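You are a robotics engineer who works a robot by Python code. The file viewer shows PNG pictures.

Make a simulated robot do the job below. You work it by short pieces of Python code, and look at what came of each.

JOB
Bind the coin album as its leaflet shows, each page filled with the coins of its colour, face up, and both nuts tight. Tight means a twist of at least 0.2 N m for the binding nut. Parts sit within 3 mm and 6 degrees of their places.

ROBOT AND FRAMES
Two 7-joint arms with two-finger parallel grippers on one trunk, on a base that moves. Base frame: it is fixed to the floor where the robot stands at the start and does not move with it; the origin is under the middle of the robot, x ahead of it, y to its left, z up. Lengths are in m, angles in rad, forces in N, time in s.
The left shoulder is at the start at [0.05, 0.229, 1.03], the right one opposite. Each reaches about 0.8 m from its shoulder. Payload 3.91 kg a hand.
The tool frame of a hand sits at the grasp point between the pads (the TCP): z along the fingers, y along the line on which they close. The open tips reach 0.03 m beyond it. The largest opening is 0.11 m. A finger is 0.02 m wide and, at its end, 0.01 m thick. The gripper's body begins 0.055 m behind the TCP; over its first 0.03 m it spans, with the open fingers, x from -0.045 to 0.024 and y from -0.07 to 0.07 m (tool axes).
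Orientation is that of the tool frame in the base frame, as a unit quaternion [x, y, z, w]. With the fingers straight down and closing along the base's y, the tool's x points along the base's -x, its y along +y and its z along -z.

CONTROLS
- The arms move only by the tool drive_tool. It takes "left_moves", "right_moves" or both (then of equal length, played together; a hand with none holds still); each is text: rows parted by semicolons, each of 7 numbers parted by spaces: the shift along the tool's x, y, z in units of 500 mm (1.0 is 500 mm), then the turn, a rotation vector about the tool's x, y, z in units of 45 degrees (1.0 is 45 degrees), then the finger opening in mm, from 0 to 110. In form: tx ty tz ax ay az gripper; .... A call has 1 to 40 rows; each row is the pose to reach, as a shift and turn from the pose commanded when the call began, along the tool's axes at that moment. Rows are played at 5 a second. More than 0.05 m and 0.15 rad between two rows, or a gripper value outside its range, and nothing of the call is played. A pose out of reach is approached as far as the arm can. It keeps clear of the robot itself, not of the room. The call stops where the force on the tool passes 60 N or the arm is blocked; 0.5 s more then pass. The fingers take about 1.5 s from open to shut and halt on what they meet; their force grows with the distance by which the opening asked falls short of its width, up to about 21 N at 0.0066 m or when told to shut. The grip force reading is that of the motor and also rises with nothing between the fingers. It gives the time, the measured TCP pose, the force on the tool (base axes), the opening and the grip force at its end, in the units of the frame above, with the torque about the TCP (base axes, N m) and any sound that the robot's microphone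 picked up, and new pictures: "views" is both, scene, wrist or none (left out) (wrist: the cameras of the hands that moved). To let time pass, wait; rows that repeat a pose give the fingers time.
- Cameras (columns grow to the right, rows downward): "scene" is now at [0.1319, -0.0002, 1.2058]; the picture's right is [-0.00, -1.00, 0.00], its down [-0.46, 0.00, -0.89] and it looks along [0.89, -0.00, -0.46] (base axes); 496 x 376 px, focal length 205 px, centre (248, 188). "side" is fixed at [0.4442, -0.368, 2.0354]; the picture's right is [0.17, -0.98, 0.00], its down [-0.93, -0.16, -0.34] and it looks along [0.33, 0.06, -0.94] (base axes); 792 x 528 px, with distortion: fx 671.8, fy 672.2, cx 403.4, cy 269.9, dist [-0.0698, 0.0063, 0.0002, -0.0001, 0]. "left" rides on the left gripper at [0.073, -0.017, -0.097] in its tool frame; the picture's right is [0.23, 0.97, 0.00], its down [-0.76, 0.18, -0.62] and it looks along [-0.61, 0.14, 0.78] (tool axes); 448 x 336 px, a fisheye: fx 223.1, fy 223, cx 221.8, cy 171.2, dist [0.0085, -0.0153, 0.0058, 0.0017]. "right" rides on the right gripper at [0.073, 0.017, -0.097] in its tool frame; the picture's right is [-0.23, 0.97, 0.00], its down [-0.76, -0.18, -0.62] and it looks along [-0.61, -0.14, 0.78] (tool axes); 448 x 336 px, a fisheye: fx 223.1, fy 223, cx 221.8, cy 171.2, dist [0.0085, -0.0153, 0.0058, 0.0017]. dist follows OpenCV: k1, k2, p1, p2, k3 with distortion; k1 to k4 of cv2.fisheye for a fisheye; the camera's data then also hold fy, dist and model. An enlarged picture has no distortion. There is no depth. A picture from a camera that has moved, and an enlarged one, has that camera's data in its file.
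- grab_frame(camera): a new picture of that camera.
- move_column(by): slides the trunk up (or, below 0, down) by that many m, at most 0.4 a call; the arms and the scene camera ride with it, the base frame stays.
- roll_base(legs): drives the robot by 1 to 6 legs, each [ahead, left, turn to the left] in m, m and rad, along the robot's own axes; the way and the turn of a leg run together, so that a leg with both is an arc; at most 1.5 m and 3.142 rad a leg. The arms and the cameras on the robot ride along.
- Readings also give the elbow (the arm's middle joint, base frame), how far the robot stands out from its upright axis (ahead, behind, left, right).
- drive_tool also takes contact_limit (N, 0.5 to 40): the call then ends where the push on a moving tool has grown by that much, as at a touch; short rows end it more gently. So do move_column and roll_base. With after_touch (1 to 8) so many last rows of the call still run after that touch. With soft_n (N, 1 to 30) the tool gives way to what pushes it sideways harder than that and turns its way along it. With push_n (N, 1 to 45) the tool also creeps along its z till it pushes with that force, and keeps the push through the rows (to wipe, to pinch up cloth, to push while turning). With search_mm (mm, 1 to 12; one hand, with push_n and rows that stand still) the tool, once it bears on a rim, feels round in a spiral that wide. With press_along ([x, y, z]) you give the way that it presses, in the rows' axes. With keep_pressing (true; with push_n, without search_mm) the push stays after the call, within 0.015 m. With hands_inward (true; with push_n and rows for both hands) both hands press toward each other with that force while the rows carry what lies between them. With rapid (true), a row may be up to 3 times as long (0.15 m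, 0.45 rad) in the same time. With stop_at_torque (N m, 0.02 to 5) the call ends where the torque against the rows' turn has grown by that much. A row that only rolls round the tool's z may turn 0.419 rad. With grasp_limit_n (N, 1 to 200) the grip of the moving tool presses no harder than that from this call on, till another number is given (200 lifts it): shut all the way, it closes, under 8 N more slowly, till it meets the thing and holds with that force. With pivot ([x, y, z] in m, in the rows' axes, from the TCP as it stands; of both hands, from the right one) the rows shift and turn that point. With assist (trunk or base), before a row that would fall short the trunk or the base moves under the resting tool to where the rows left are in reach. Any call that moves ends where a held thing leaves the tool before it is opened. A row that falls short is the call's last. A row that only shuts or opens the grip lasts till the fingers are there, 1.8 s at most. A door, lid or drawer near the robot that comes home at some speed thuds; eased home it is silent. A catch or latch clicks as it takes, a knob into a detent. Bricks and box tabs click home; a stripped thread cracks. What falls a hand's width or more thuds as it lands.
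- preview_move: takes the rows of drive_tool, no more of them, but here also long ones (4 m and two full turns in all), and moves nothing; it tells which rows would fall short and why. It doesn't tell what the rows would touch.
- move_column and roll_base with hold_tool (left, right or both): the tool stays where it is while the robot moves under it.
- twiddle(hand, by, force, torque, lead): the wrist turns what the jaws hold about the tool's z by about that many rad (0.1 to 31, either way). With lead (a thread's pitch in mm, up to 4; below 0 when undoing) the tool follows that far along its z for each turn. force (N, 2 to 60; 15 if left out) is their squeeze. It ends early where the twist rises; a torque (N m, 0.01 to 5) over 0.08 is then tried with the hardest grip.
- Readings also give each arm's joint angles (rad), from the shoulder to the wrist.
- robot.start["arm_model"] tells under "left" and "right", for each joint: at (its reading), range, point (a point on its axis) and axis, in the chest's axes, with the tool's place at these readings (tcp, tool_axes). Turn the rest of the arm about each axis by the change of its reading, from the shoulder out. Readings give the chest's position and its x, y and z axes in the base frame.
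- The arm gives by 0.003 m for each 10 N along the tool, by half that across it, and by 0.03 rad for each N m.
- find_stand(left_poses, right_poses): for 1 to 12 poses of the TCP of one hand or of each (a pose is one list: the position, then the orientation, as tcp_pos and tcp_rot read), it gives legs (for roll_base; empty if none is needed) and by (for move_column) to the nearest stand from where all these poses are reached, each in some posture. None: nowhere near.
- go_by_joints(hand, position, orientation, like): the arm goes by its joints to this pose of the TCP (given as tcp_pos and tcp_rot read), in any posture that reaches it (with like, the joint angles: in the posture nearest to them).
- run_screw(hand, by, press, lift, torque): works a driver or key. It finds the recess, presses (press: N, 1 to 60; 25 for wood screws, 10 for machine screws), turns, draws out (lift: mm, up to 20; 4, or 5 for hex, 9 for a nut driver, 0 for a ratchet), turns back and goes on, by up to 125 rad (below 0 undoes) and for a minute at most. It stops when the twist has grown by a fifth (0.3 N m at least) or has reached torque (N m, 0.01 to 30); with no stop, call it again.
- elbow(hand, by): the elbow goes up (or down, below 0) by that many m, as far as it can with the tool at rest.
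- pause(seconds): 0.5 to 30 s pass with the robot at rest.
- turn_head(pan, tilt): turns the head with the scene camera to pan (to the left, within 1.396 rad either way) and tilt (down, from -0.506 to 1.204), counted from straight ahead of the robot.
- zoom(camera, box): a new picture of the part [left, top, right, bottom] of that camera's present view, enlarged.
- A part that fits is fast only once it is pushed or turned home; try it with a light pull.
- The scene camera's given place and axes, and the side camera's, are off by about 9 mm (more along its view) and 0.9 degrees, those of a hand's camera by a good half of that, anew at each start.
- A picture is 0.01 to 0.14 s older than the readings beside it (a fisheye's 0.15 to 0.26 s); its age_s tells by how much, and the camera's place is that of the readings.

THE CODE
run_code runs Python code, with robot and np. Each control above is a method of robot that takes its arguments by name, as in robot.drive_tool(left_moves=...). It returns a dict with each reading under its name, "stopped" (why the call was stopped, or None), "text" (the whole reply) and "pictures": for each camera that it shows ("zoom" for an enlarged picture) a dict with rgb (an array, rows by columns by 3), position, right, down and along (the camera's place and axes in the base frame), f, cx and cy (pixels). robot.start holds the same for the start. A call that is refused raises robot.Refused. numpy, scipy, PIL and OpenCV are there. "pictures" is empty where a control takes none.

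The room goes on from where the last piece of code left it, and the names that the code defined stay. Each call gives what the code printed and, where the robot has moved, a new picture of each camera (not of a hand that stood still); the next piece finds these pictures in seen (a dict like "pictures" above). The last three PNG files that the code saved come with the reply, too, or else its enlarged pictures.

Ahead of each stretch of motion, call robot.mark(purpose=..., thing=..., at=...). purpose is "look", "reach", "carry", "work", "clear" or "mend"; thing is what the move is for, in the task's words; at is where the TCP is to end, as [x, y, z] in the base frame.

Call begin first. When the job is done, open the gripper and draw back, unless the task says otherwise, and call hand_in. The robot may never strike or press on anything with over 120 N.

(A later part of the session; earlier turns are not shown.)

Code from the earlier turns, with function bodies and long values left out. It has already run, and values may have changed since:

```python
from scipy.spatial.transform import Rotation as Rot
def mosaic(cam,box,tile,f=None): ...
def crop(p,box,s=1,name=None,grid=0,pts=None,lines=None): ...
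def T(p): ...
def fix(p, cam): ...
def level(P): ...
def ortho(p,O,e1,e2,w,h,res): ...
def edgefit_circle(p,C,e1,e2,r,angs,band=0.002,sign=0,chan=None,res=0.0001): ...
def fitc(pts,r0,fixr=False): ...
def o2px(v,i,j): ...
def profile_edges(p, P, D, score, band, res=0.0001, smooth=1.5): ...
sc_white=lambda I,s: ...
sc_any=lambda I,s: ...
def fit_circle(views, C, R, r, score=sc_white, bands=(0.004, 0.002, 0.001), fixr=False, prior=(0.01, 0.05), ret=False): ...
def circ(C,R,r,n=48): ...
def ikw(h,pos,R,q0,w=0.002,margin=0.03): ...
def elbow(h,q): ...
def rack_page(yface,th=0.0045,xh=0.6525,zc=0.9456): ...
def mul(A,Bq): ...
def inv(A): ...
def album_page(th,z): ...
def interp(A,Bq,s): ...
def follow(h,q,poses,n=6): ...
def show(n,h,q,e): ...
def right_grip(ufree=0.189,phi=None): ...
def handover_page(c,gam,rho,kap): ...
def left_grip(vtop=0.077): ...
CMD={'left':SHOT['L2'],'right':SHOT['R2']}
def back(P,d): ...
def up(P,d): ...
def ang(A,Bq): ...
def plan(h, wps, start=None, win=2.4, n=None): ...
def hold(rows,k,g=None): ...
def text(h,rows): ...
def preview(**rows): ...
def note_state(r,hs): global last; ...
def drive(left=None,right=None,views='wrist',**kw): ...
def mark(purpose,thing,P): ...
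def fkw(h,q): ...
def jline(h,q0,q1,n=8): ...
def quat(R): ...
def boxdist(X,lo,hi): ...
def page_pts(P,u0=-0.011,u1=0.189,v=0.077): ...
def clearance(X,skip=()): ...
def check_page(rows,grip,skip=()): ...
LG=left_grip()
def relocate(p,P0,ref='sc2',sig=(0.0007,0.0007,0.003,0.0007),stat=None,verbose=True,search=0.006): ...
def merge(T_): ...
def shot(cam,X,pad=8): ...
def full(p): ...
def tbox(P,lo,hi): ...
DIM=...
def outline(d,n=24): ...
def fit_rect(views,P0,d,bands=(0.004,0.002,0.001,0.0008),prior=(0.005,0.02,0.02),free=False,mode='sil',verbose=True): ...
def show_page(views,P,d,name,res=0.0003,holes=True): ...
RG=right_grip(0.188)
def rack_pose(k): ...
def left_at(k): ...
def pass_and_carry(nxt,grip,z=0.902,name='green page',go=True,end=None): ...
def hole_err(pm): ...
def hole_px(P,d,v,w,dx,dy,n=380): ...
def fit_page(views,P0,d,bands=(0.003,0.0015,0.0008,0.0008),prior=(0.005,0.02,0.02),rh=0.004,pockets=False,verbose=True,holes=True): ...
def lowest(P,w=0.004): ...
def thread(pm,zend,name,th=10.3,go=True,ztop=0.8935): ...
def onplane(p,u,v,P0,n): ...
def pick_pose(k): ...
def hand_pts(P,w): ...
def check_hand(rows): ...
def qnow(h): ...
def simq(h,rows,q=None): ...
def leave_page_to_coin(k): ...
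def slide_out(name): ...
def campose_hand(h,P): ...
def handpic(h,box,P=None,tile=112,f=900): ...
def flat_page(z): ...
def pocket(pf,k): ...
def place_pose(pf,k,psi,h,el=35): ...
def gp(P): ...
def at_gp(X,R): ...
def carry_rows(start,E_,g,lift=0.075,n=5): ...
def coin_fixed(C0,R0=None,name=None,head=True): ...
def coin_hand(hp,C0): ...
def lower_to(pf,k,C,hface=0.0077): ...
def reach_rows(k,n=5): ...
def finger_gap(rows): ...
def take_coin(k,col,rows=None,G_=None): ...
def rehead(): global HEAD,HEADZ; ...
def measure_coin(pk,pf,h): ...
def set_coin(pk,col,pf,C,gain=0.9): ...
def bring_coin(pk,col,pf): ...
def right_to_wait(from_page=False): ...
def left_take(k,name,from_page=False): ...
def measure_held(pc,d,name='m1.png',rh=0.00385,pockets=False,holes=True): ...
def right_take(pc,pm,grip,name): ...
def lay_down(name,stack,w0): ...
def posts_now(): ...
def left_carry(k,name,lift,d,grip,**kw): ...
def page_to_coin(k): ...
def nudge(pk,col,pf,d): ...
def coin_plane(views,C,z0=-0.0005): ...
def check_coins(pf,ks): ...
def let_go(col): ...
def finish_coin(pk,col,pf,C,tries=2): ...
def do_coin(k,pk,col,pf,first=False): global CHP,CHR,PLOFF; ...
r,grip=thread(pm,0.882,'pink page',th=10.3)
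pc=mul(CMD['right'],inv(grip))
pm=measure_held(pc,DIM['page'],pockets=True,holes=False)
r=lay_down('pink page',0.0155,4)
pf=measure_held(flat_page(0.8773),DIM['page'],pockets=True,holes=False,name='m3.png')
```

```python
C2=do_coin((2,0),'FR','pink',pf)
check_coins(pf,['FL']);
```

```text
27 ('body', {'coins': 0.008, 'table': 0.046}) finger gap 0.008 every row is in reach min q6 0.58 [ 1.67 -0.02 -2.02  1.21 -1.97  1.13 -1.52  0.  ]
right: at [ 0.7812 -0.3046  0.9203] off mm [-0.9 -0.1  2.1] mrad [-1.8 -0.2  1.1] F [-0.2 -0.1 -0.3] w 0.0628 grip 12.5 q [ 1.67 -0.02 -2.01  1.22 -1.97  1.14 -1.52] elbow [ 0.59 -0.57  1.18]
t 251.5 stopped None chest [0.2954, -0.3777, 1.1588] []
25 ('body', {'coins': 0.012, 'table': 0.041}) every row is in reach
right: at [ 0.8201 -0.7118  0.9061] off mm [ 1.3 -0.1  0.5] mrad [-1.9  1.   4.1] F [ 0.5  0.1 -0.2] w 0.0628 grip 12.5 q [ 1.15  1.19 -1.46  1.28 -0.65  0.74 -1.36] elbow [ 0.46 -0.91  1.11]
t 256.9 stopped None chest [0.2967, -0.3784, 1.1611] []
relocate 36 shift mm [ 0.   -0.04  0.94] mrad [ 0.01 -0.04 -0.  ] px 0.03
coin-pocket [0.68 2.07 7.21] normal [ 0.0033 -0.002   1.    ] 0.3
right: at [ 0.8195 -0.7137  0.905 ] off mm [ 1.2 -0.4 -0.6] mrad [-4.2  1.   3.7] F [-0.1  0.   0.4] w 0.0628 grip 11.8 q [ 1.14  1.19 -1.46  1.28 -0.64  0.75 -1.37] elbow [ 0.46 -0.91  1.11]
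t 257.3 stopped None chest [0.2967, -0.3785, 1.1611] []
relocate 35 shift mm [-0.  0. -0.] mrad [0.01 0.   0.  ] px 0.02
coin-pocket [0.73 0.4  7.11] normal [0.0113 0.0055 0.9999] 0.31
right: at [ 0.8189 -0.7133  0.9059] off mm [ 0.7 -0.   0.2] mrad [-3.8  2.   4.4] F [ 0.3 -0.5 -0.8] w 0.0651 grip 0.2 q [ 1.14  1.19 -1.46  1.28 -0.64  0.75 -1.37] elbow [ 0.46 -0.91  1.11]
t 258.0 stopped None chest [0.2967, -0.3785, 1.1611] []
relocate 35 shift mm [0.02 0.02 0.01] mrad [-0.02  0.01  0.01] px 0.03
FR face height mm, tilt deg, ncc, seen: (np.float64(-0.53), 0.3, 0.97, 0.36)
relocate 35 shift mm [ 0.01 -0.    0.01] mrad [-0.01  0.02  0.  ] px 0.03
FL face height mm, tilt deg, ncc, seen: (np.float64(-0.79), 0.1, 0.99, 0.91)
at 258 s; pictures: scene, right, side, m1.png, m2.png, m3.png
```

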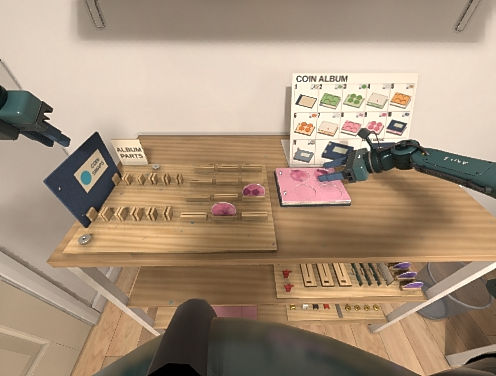

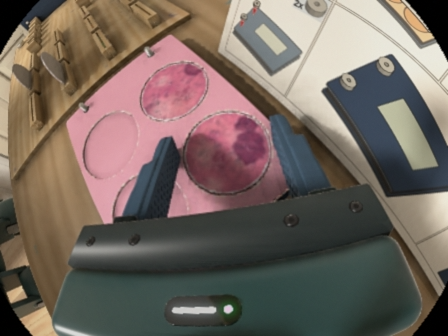

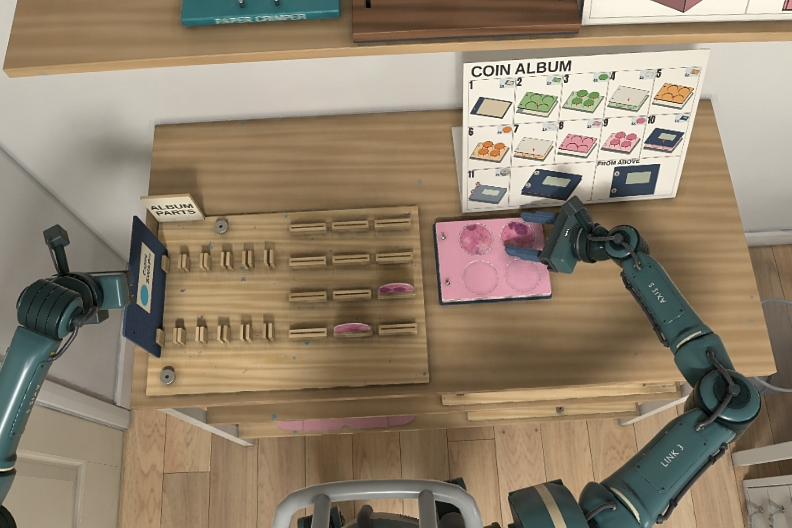

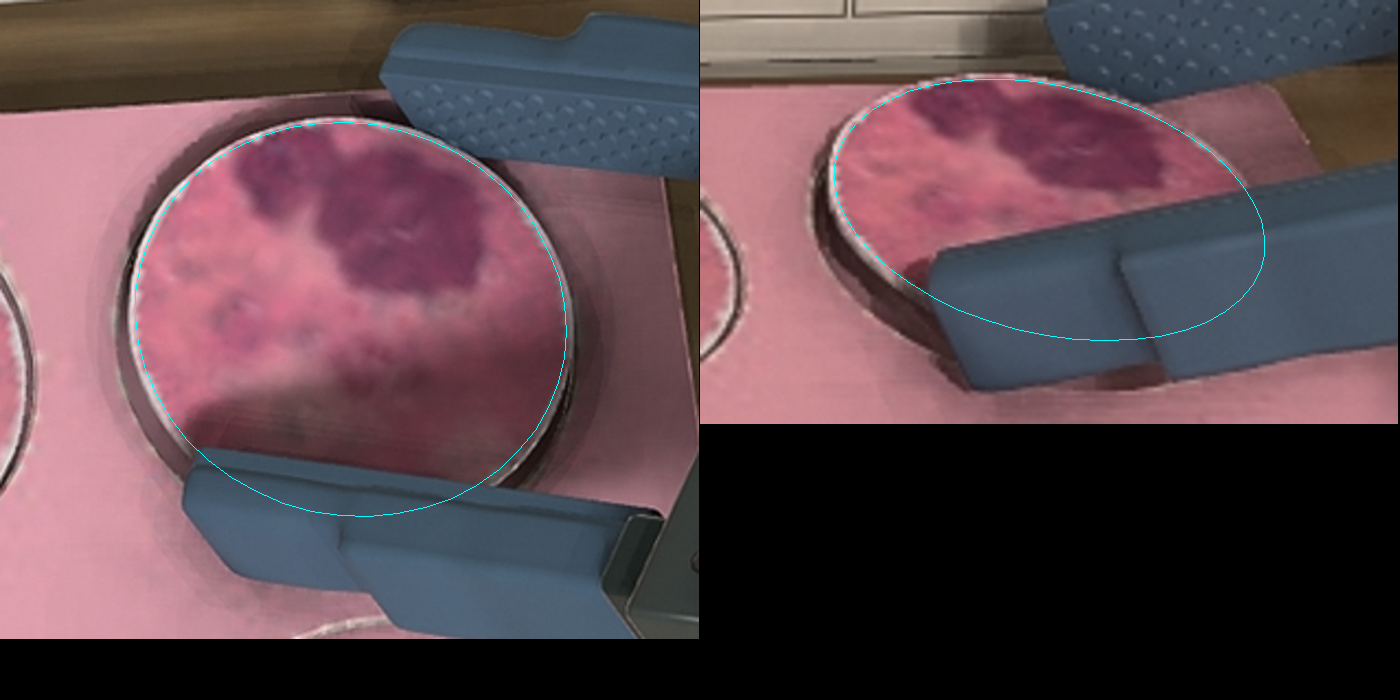

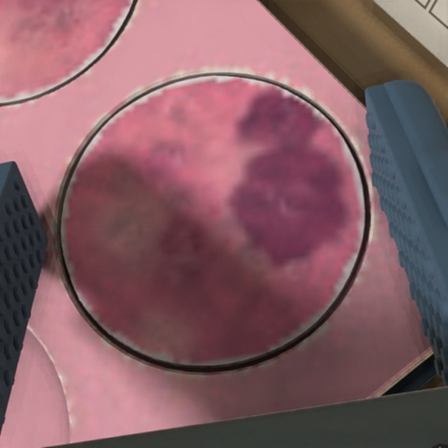

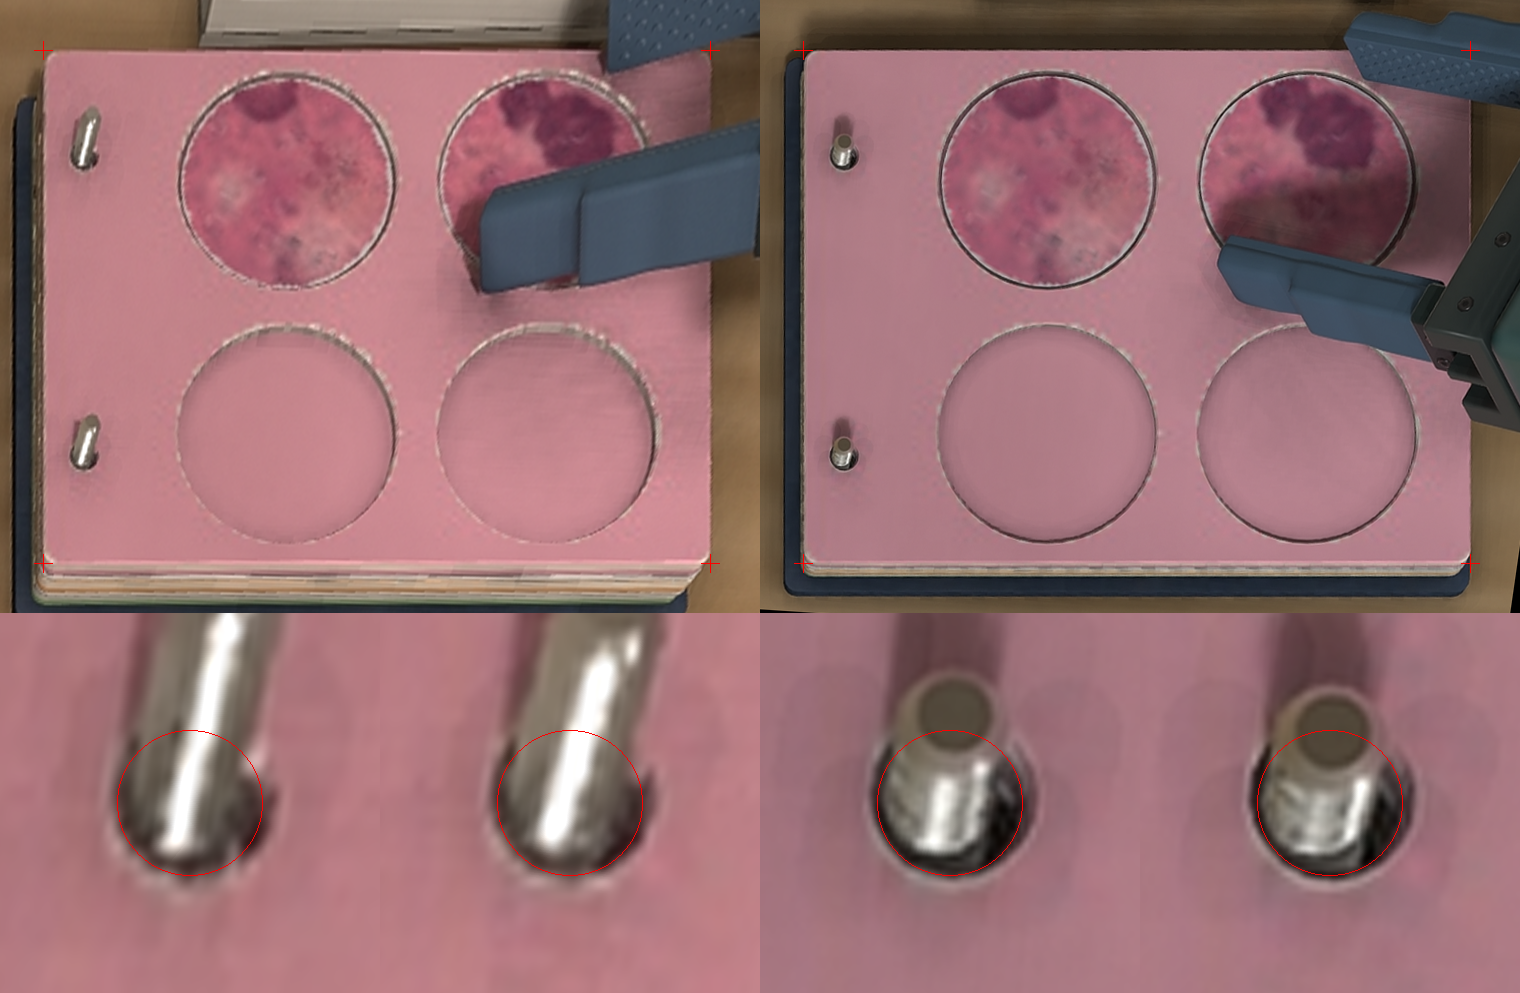

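```python
C2=do_coin((1,2),'NL','pink',pf)
```

```text
27 ('body', {'coins': 0.016, 'table': 0.046}) finger gap 0.009 every row is in reach min q6 0.74 [ 1.62  0.55 -1.91  1.95 -2.29  1.33 -1.37  0.  ]
right: at [ 0.7134 -0.4642  0.9184] off mm [ 0.4 -0.1  0.5] mrad [3.7 1.8 0.6] F [-0.4 -0.6  0. ] w 0.0627 grip 12.4 q [ 1.64  0.56 -1.93  1.95 -2.27  1.31 -1.37] elbow [ 0.58 -0.75  1.17]
t 264.2 stopped None chest [0.2962, -0.3774, 1.1581] []
25 ('body', {'coins': 0.02, 'table': 0.041}) every row is in reach
right: at [ 0.7419 -0.6353  0.9064] off mm [-0.5 -0.6  0.7] mrad [ 3.4 -2.4 -1.5] F [-0.6 -0.1 -0.7] w 0.0627 grip 12.1 q [ 1.11  1.32 -1.49  1.77 -0.93  0.43 -1.01] elbow [ 0.43 -0.93  1.12]
t 269.5 stopped None chest [0.2949, -0.3779, 1.16] []
relocate 38 shift mm [-0.04  0.01 -0.41] mrad [0.06 0.02 0.02] px 0.03
coin-pocket [-0.65 -0.85  8.2 ] normal [ 0.0031 -0.007   1.    ] 0.37
right: at [ 0.741  -0.6343  0.9047] off mm [-1.9 -0.2 -0.5] mrad [ 3.2 -1.3 -0.4] F [-0.8 -0.2  0.1] w 0.0627 grip 12.7 q [ 1.1   1.32 -1.5   1.77 -0.94  0.43 -1.01] elbow [ 0.43 -0.93  1.12]
t 270.0 stopped None chest [0.295, -0.3779, 1.16] []
relocate 38 shift mm [ 0.01  0.02 -0.02] mrad [-0.01 -0.01  0.01] px 0.03
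coin-pocket [-0.51  0.11  7.04] normal [-0.007  -0.0086  0.9999] 0.34
right: at [ 0.7416 -0.6348  0.9045] off mm [-1.3 -0.7 -0.7] mrad [ 2.5 -1.5 -1.5] F [0.5 0.3 0.1] w 0.0653 grip 0.1 q [ 1.1   1.32 -1.5   1.77 -0.94  0.43 -1.01] elbow [ 0.43 -0.93  1.12]
t 270.7 stopped None chest [0.2949, -0.378, 1.16] []
relocate 38 shift mm [-0.03 -0.05 -0.  ] mrad [ 0.02 -0.03 -0.  ] px 0.02
NL face height mm, tilt deg, ncc, seen: (np.float64(-0.51), 1.0, 0.97, 0.45)
at 271 s; pictures: scene, right, side, m1.png, m2.png, m3.png
```

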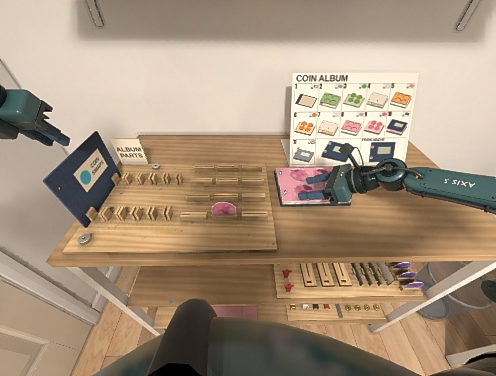

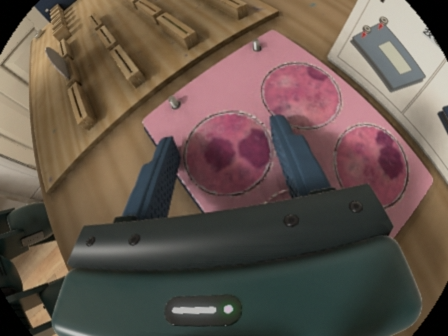

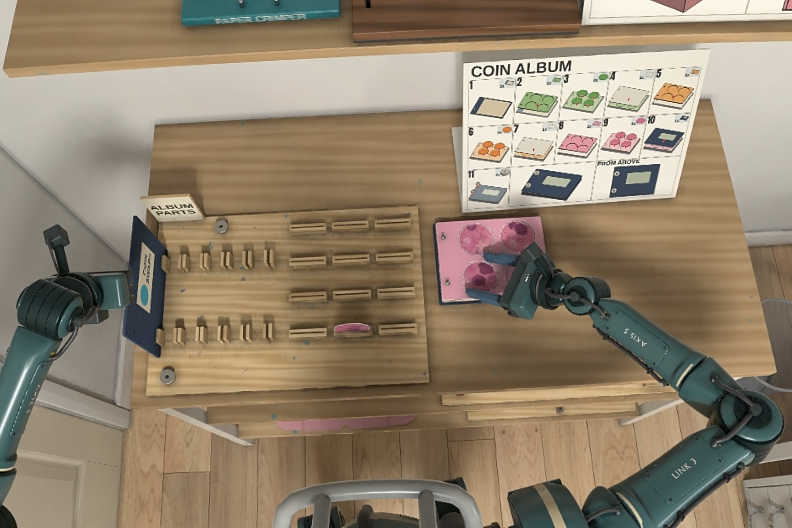

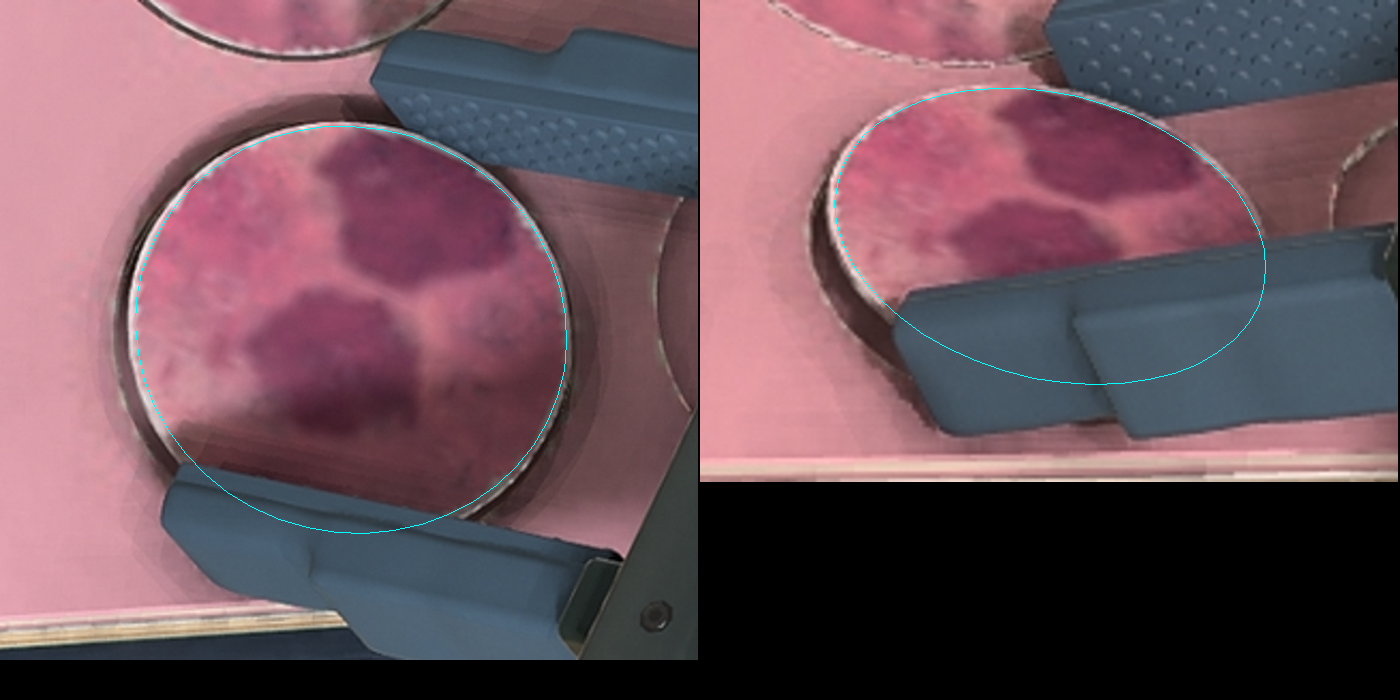

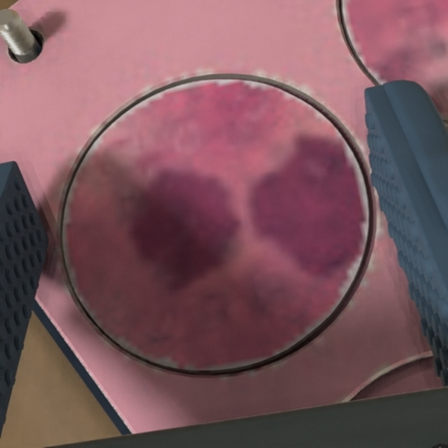

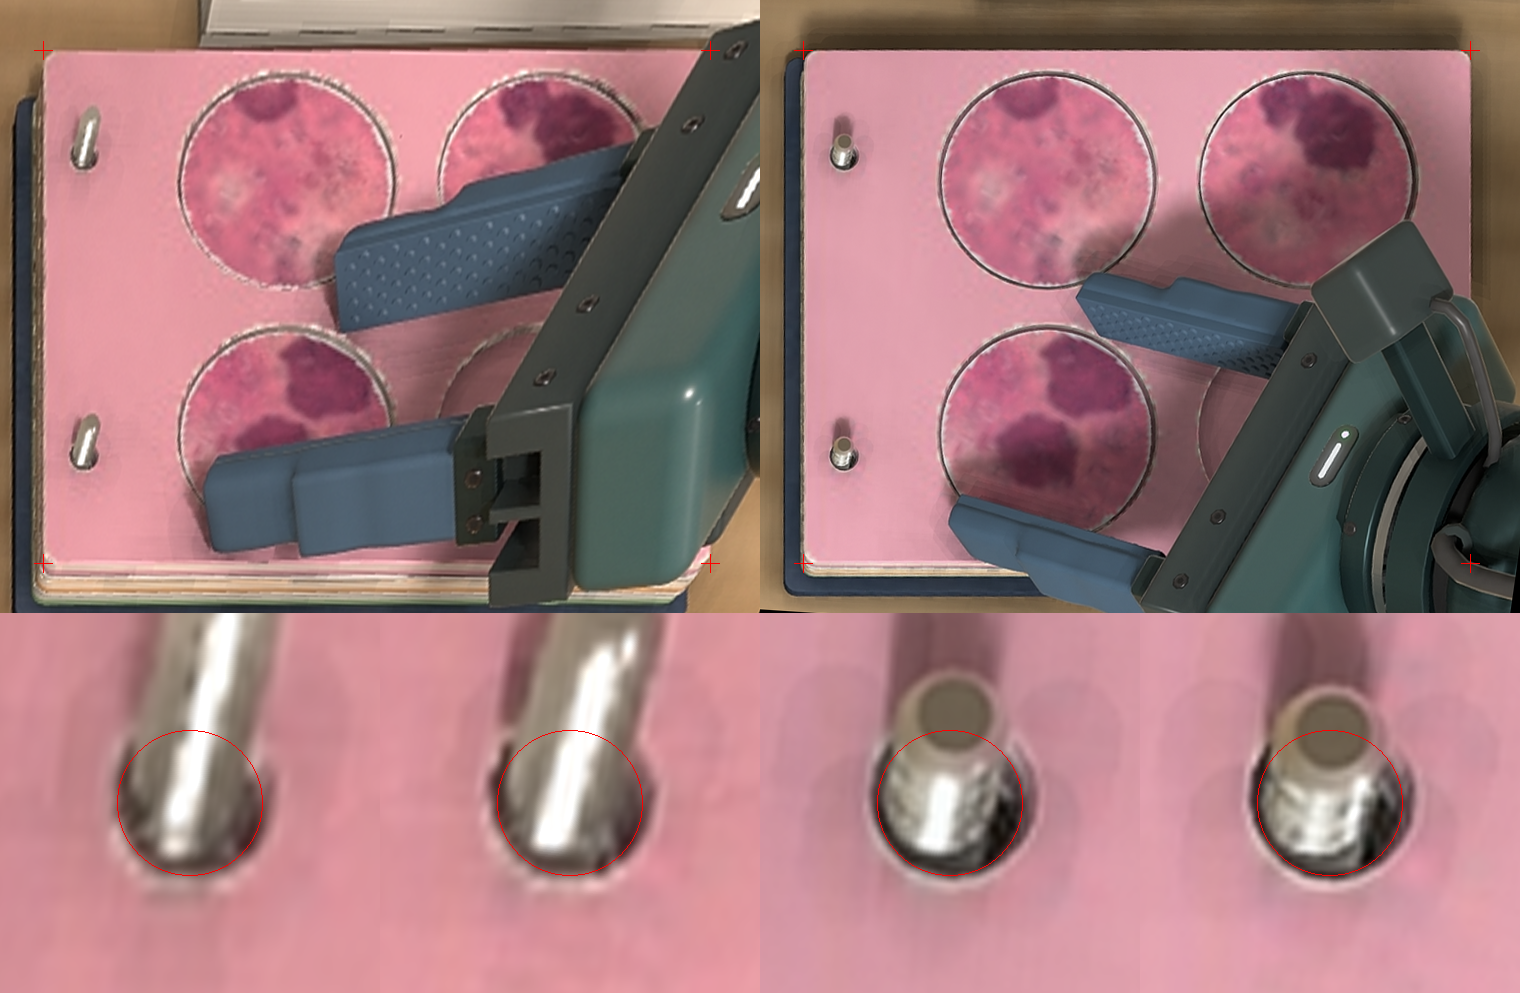

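```python
C2=do_coin((0,1),'NR','pink',pf)
check_coins(pf,['FL','FR','NL','NR'])
pcv=rack_pose('cover');X=page_pts(pcv,-0.02,0.2,0.09);vs,vh=shot('side',X),shot('scene',X)
show_page([vh,vs],pcv,DIM['cover'],'m1.png')
```

```text
27 ('body', {'coins': 0.047, 'table': 0.046}) finger gap 0.019 every row is in reach min q6 0.44 [ 1.65  0.26 -1.94  1.95 -2.21  1.45 -1.13  0.  ]
right: at [ 0.6453 -0.383   0.9174] off mm [-0.2  0.4 -0.4] mrad [ 1.3  0.9 -3.1] F [0.8 0.1 0.7] w 0.0625 grip 12.6 q [ 1.68  0.25 -1.96  1.96 -2.19  1.44 -1.11] elbow [ 0.6  -0.66  1.18]
t 277.0 stopped None chest [0.2959, -0.3763, 1.1573] []
25 ('body', {'coins': 0.051, 'table': 0.041}) every row is in reach
right: at [ 0.7424 -0.7127  0.905 ] off mm [-0.4 -0.6 -0.6] mrad [-4.1 -0.5 -1.6] F [ 1.  -0.7 -0.1] w 0.0625 grip 12.6 q [ 1.14  1.42 -1.55  1.64 -0.61  0.58 -1.37] elbow [ 0.4  -0.94  1.13]
t 282.3 stopped None chest [0.2964, -0.3773, 1.1595] []
relocate 40 shift mm [ 0.04 -0.01  0.03] mrad [ 0.03  0.03 -0.05] px 0.03
coin-pocket [-1.28 -1.32  7.36] normal [0.0074 0.006  1.    ] 0.29
right: at [ 0.7435 -0.7095  0.9048] off mm [-0.2  1.6 -0.8] mrad [-2.7 -1.5  1.8] F [-0.1  0.2  0.1] w 0.0625 grip 12.4 q [ 1.14  1.42 -1.55  1.64 -0.62  0.58 -1.36] elbow [ 0.41 -0.94  1.13]
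t 282.8 stopped None chest [0.2964, -0.3772, 1.1595] []
relocate 39 shift mm [ 0.02  0.05 -0.01] mrad [-0.07 -0.01  0.02] px 0.03
coin-pocket [-0.31  0.72  7.18] normal [0.0037 0.0086 1.    ] 0.3
right: at [ 0.7437 -0.7105  0.9049] off mm [-0.1  0.6 -0.7] mrad [ 3.6 -0.9 -0.3] F [ 0.   0.  -0.1] w 0.0654 grip 0.1 q [ 1.14  1.42 -1.55  1.64 -0.6   0.58 -1.38] elbow [ 0.4  -0.94  1.13]
t 283.6 stopped None chest [0.2963, -0.3772, 1.1595] []
relocate 40 shift mm [-0.02  0.    0.01] mrad [-0.   -0.01 -0.01] px 0.03
NR face height mm, tilt deg, ncc, seen: (np.float64(-0.32), 1.0, 0.94, 0.44)
relocate 39 shift mm [ 0.   -0.01  0.01] mrad [-0.01  0.02  0.01] px 0.03
FL face height mm, tilt deg, ncc, seen: (np.float64(-0.75), 0.0, 0.99, 0.91)
FR face height mm, tilt deg, ncc, seen: (np.float64(-0.59), 0.1, 0.98, 0.88)
NL face height mm, tilt deg, ncc, seen: (np.float64(-0.73), 0.0, 1.0, 0.91)
NR face height mm, tilt deg, ncc, seen: (np.float64(-0.31), 1.1, 0.94, 0.44)
at 284 s; pictures: scene, right, side, m2.png, m3.png, m1.png
```

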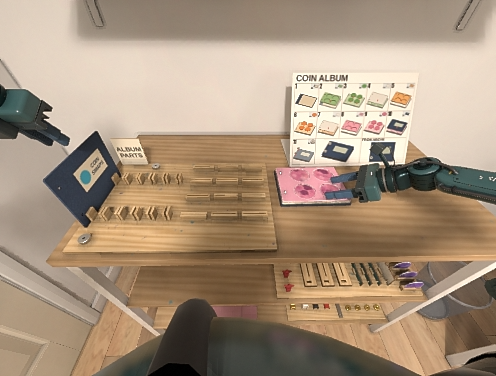

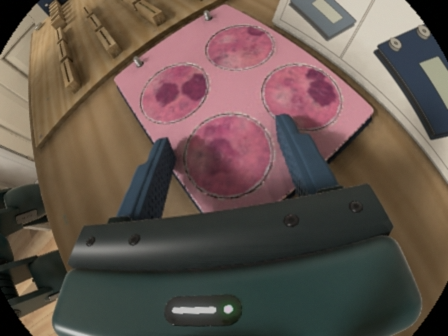

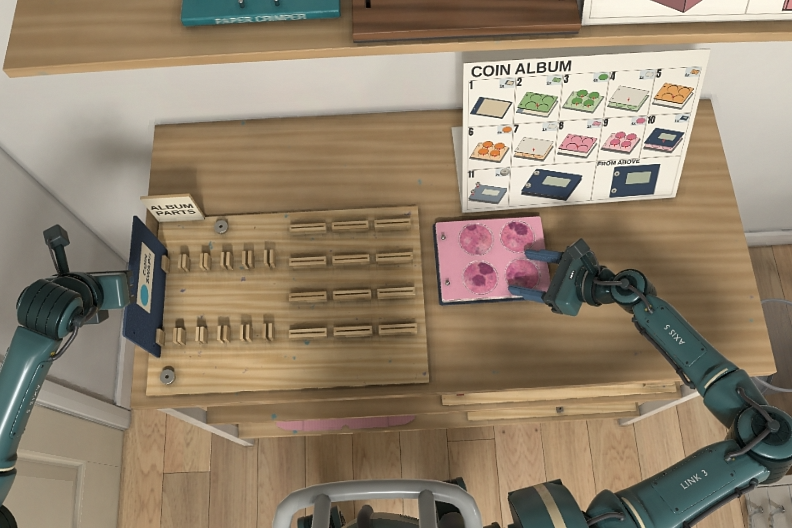

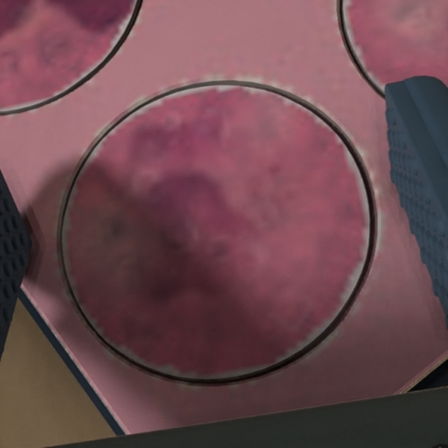

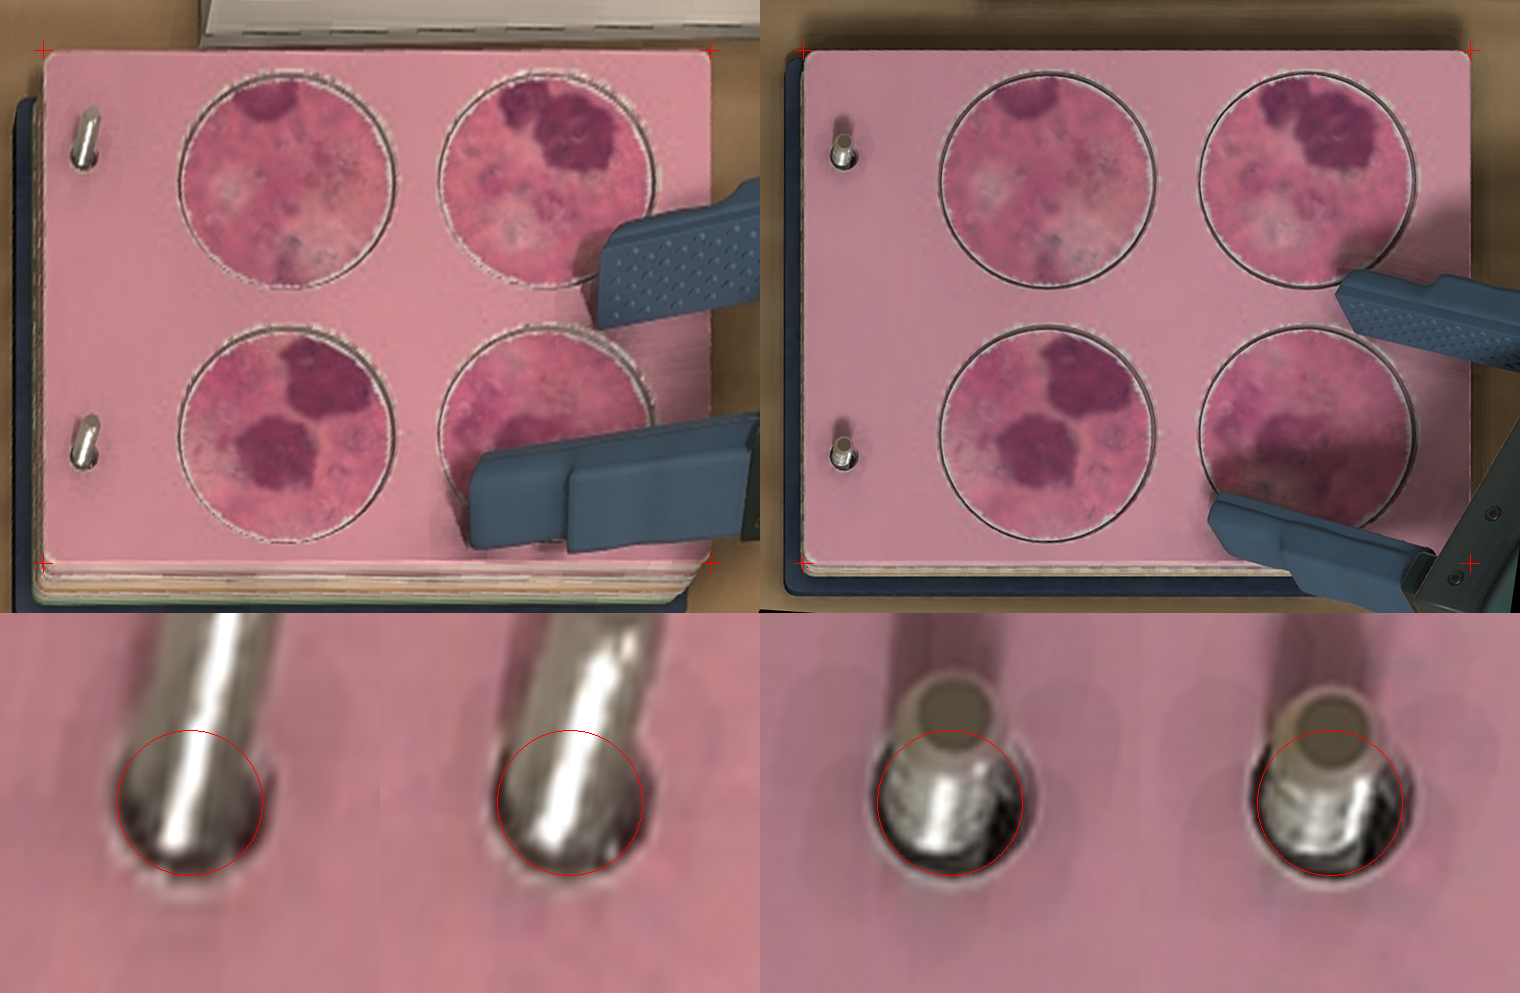

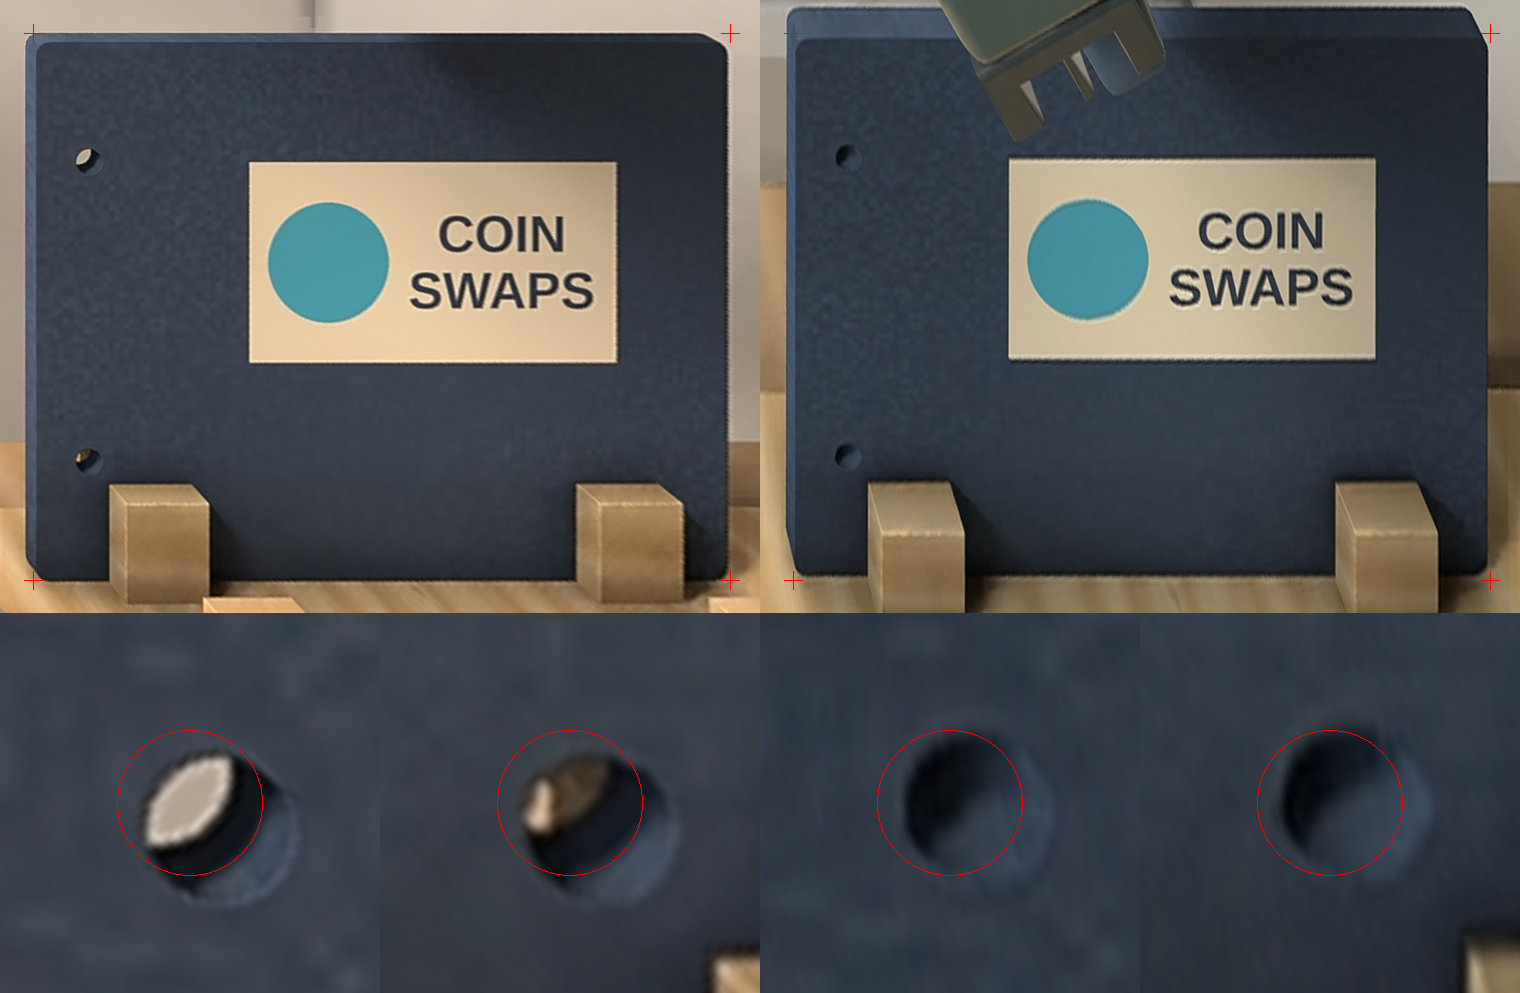

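```python
DIM['cover']=dict(u0=-0.016,u1=0.192,v=0.081,t=0.004);dC=DIM['cover']
LGc=left_grip(0.082);RGc=right_grip(0.192)
r=left_take('cover','cover')
assert r['left_grip_force']>15 and r['left_gripper_width']>0.002
rehead();vh=shot('scene',page_pts(pf));hr=handpic('right',[380,230,448,336],tile=75)
show_page([vh,vh],pf,DIM['page'],'m2.png')
pc,pm=left_carry('cover','cover',0.10,dC,LGc,rh=0.004)
zb=fix(mosaic('left',[240,140,400,290],(75,75),f=700),'left');crop(zb,full(zb),0.8,'m3.png',grid=100);
```

```text
12 11 every row is in reach ('body', {'table': 0.047}, 'fingers', {'table': 0.027})
left: at [ 0.7417 -0.034   1.0361] off mm [ 0.6 -0.3 -0.5] mrad [ 1.7 -0.4 -0.4] F [ 0.3 -0.8 -0.3] w 0.0036 grip 20.8 q [ 1.58  0.92 -1.46  1.52 -1.78  1.21  0.43] elbow [0.37 0.07 1.17]
right: at [ 0.6932 -0.6128  1.1132] off mm [-0.1  1.7 -1.3] mrad [2.1 0.6 1.2] F [-0.7  0.5 -0.1] w 0.0261 grip 0.0 q [ 1.27  1.32 -1.39  1.64  0.02  1.15 -1.36] elbow [ 0.44 -0.93  1.14]
t 286.8 stopped None chest [0.2963, -0.3772, 1.16] []
relocate 23 shift mm [-0.04  0.    0.01] mrad [ 0.07  0.01 -0.  ] px 0.03
Traceback (most recent call last):
  File "code83", line 5, in <module>
    rehead();vh=shot('scene',page_pts(pf));hr=handpic('right',[380,230,448,336],tile=75)
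                                              ~~~~~~~^^^^^^^^^^^^^^^^^^^^^^^^^^^^^^^^^^^
  File "code42", line 3, in handpic
    def handpic(h,box,P=None,tile=112,f=900): return withpose(mosaic(h,box,(tile,tile),f=f),*campose_hand(h,P or CMD[h]))
                                                              ~~~~~~^^^^^^^^^^^^^^^^^^^^^^^
  File "code6", line 7, in mosaic
    T=[robot.zoom(camera=cam,box=[int(x),int(y),int(x)+tw,int(y)+th])['pictures']['zoom'] for y in ys for x in xs]
       ~~~~~~~~~~^^^^^^^^^^^^^^^^^^^^^^^^^^^^^^^^^^^^^^^^^^^^^^^^^^^^
Refused: 455 is not a number from 0 to 448
at 287 s; pictures: scene, right, left, side, 1013_zoom.png, 1014_zoom.png, 1015_zoom.png
```

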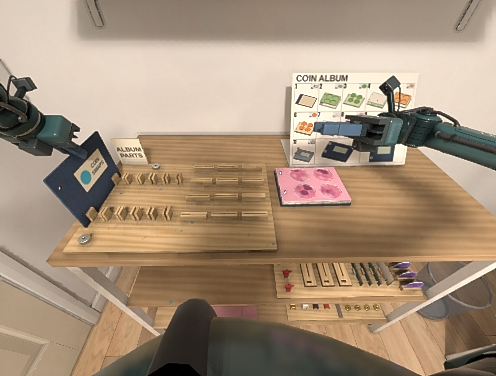

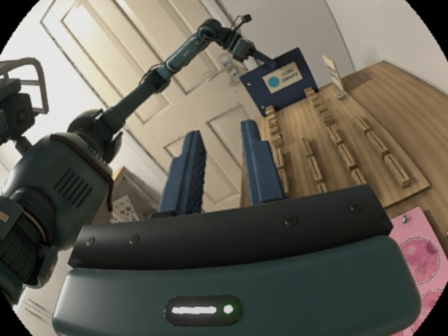

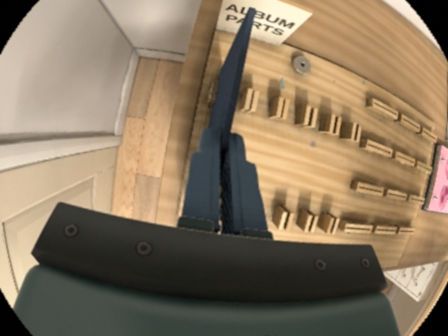

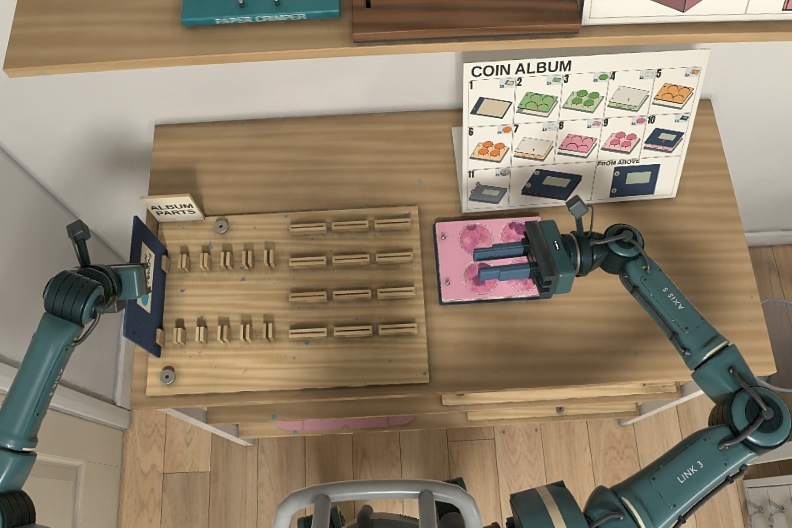

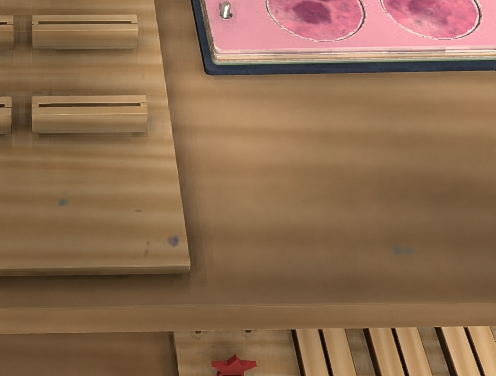

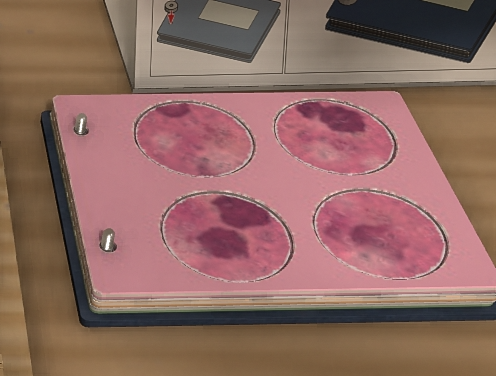

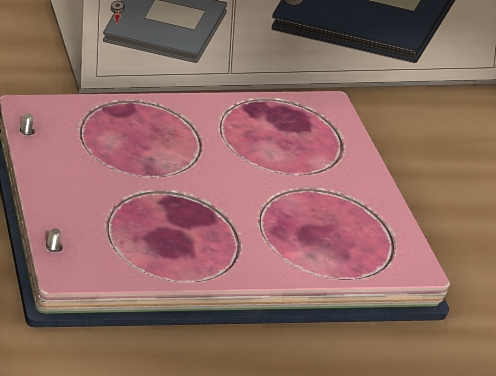

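```python
import inspect
pc,pm=left_carry('cover','cover',0.10,dC,LGc,rh=0.004)
print(np.round(T(pm[0]-pc[0])*1e3,2),np.round(Rot.from_matrix(pc[1].T@pm[1]).as_rotvec(),4))
```

```text
20 {'coins': 0.052, 'leaflet': 1.0, 'table': 0.016} every row is in reach
left: at [ 0.694  -0.4164  1.1642] off mm [-0.1 -0.5  0.2] mrad [-2.2 -1.1  2.4] F [-0.3 -0.  -0.3] w 0.0036 grip 21.4 q [ 1.52  0.22 -1.07  1.19 -1.04  1.42 -0.47] elbow [ 0.5  -0.1   1.15]
t 291.2 stopped None chest [0.2951, -0.3771, 1.1603] []
relocate 17 shift mm [ 0.02 -0.08 -0.28] mrad [ 0.08 -0.04 -0.01] px 0.02
fit px 0.18 inl 0.85 shift(page axes) mm [ 3.69 -2.26  0.54] mrad [6.  4.8 5. ]
[-0.38 -4.32 -0.49] [0.006  0.0048 0.005 ]
at 291 s; pictures: scene, left, side, m1.png
```

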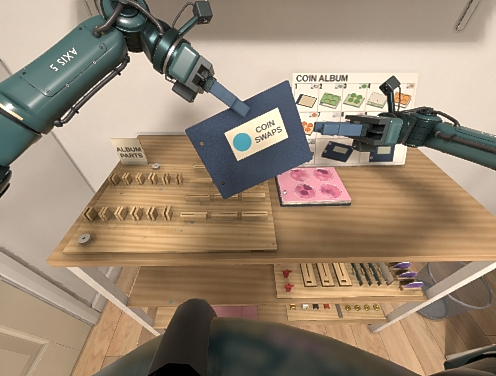

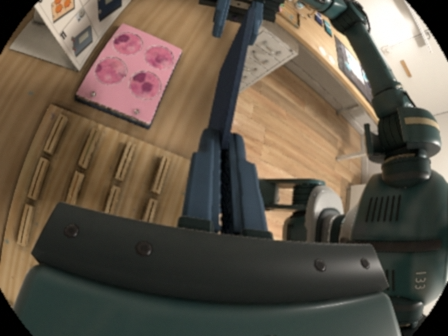

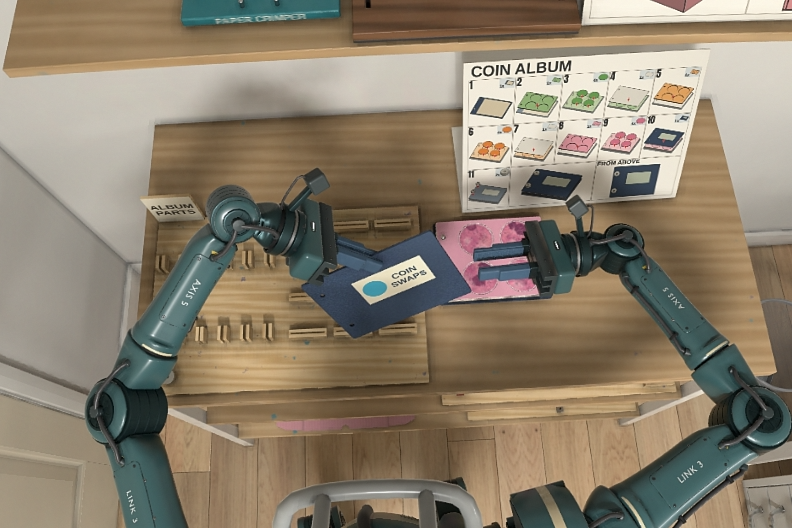

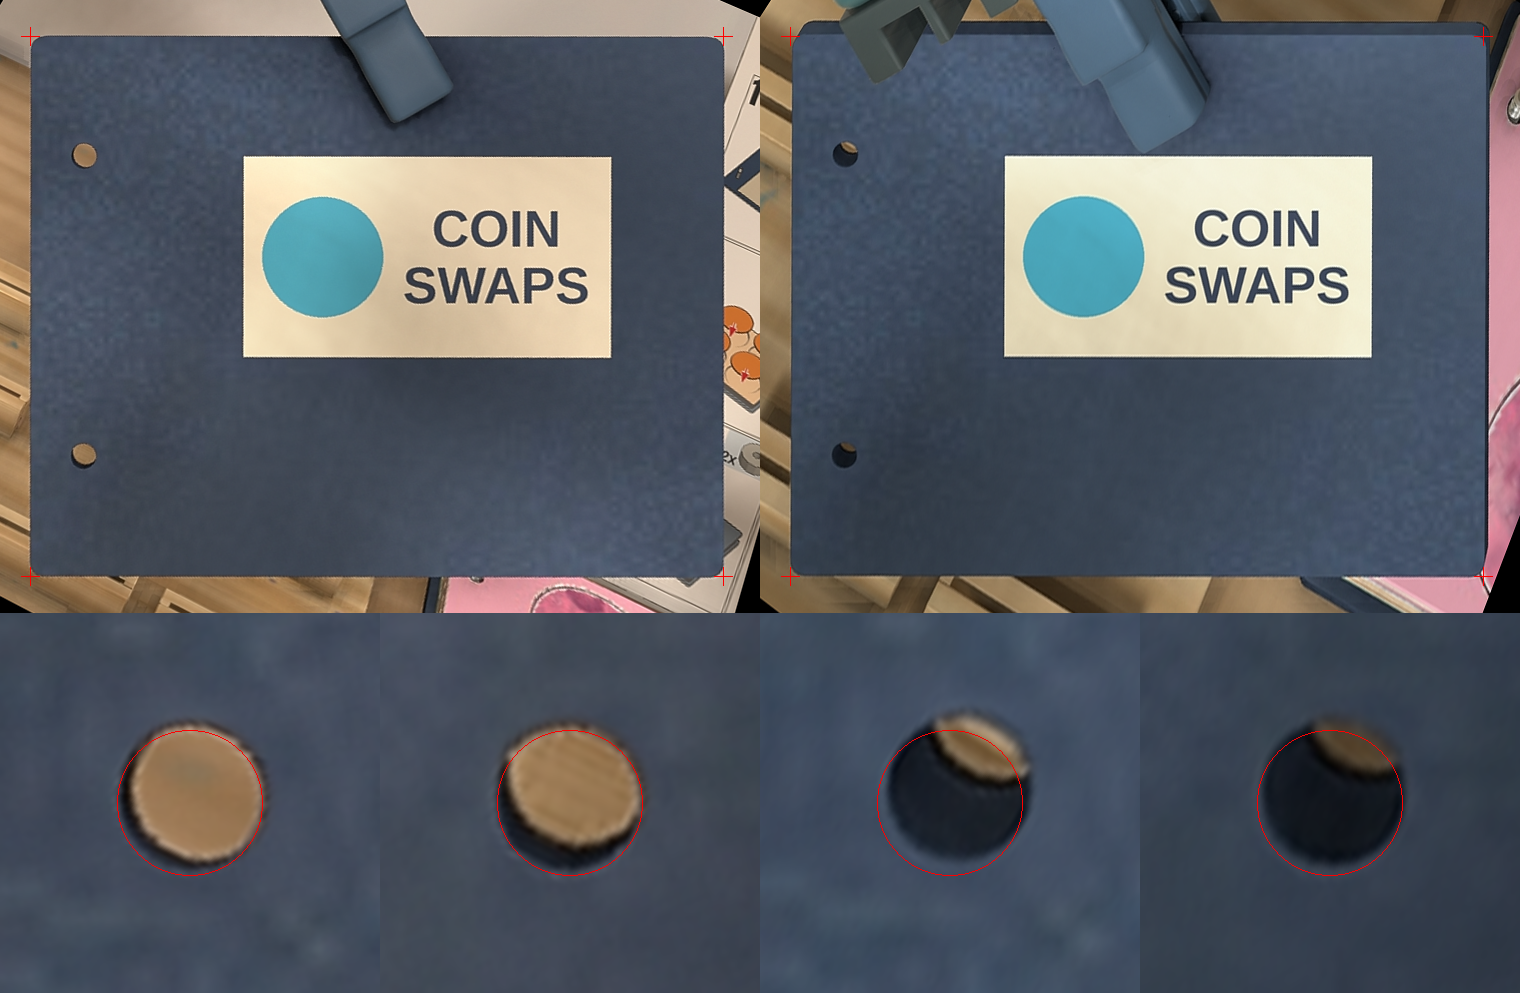

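```python
BASEPIC=fix(mosaic('left',[240,140,400,290],(75,75),f=700),'left')
crop(BASEPIC,full(BASEPIC),1.5,'b.png',grid=50)
print(BASEPIC['rgb'].shape,BASEPIC['position'])
Xc_=page_pts(pc);VS_c,VH_c=shot('side',Xc_),shot('scene',Xc_)
```

```text
(755, 779, 3) [ 0.8155 -0.1992  1.2654]
at 291 s; pictures: b.png
```

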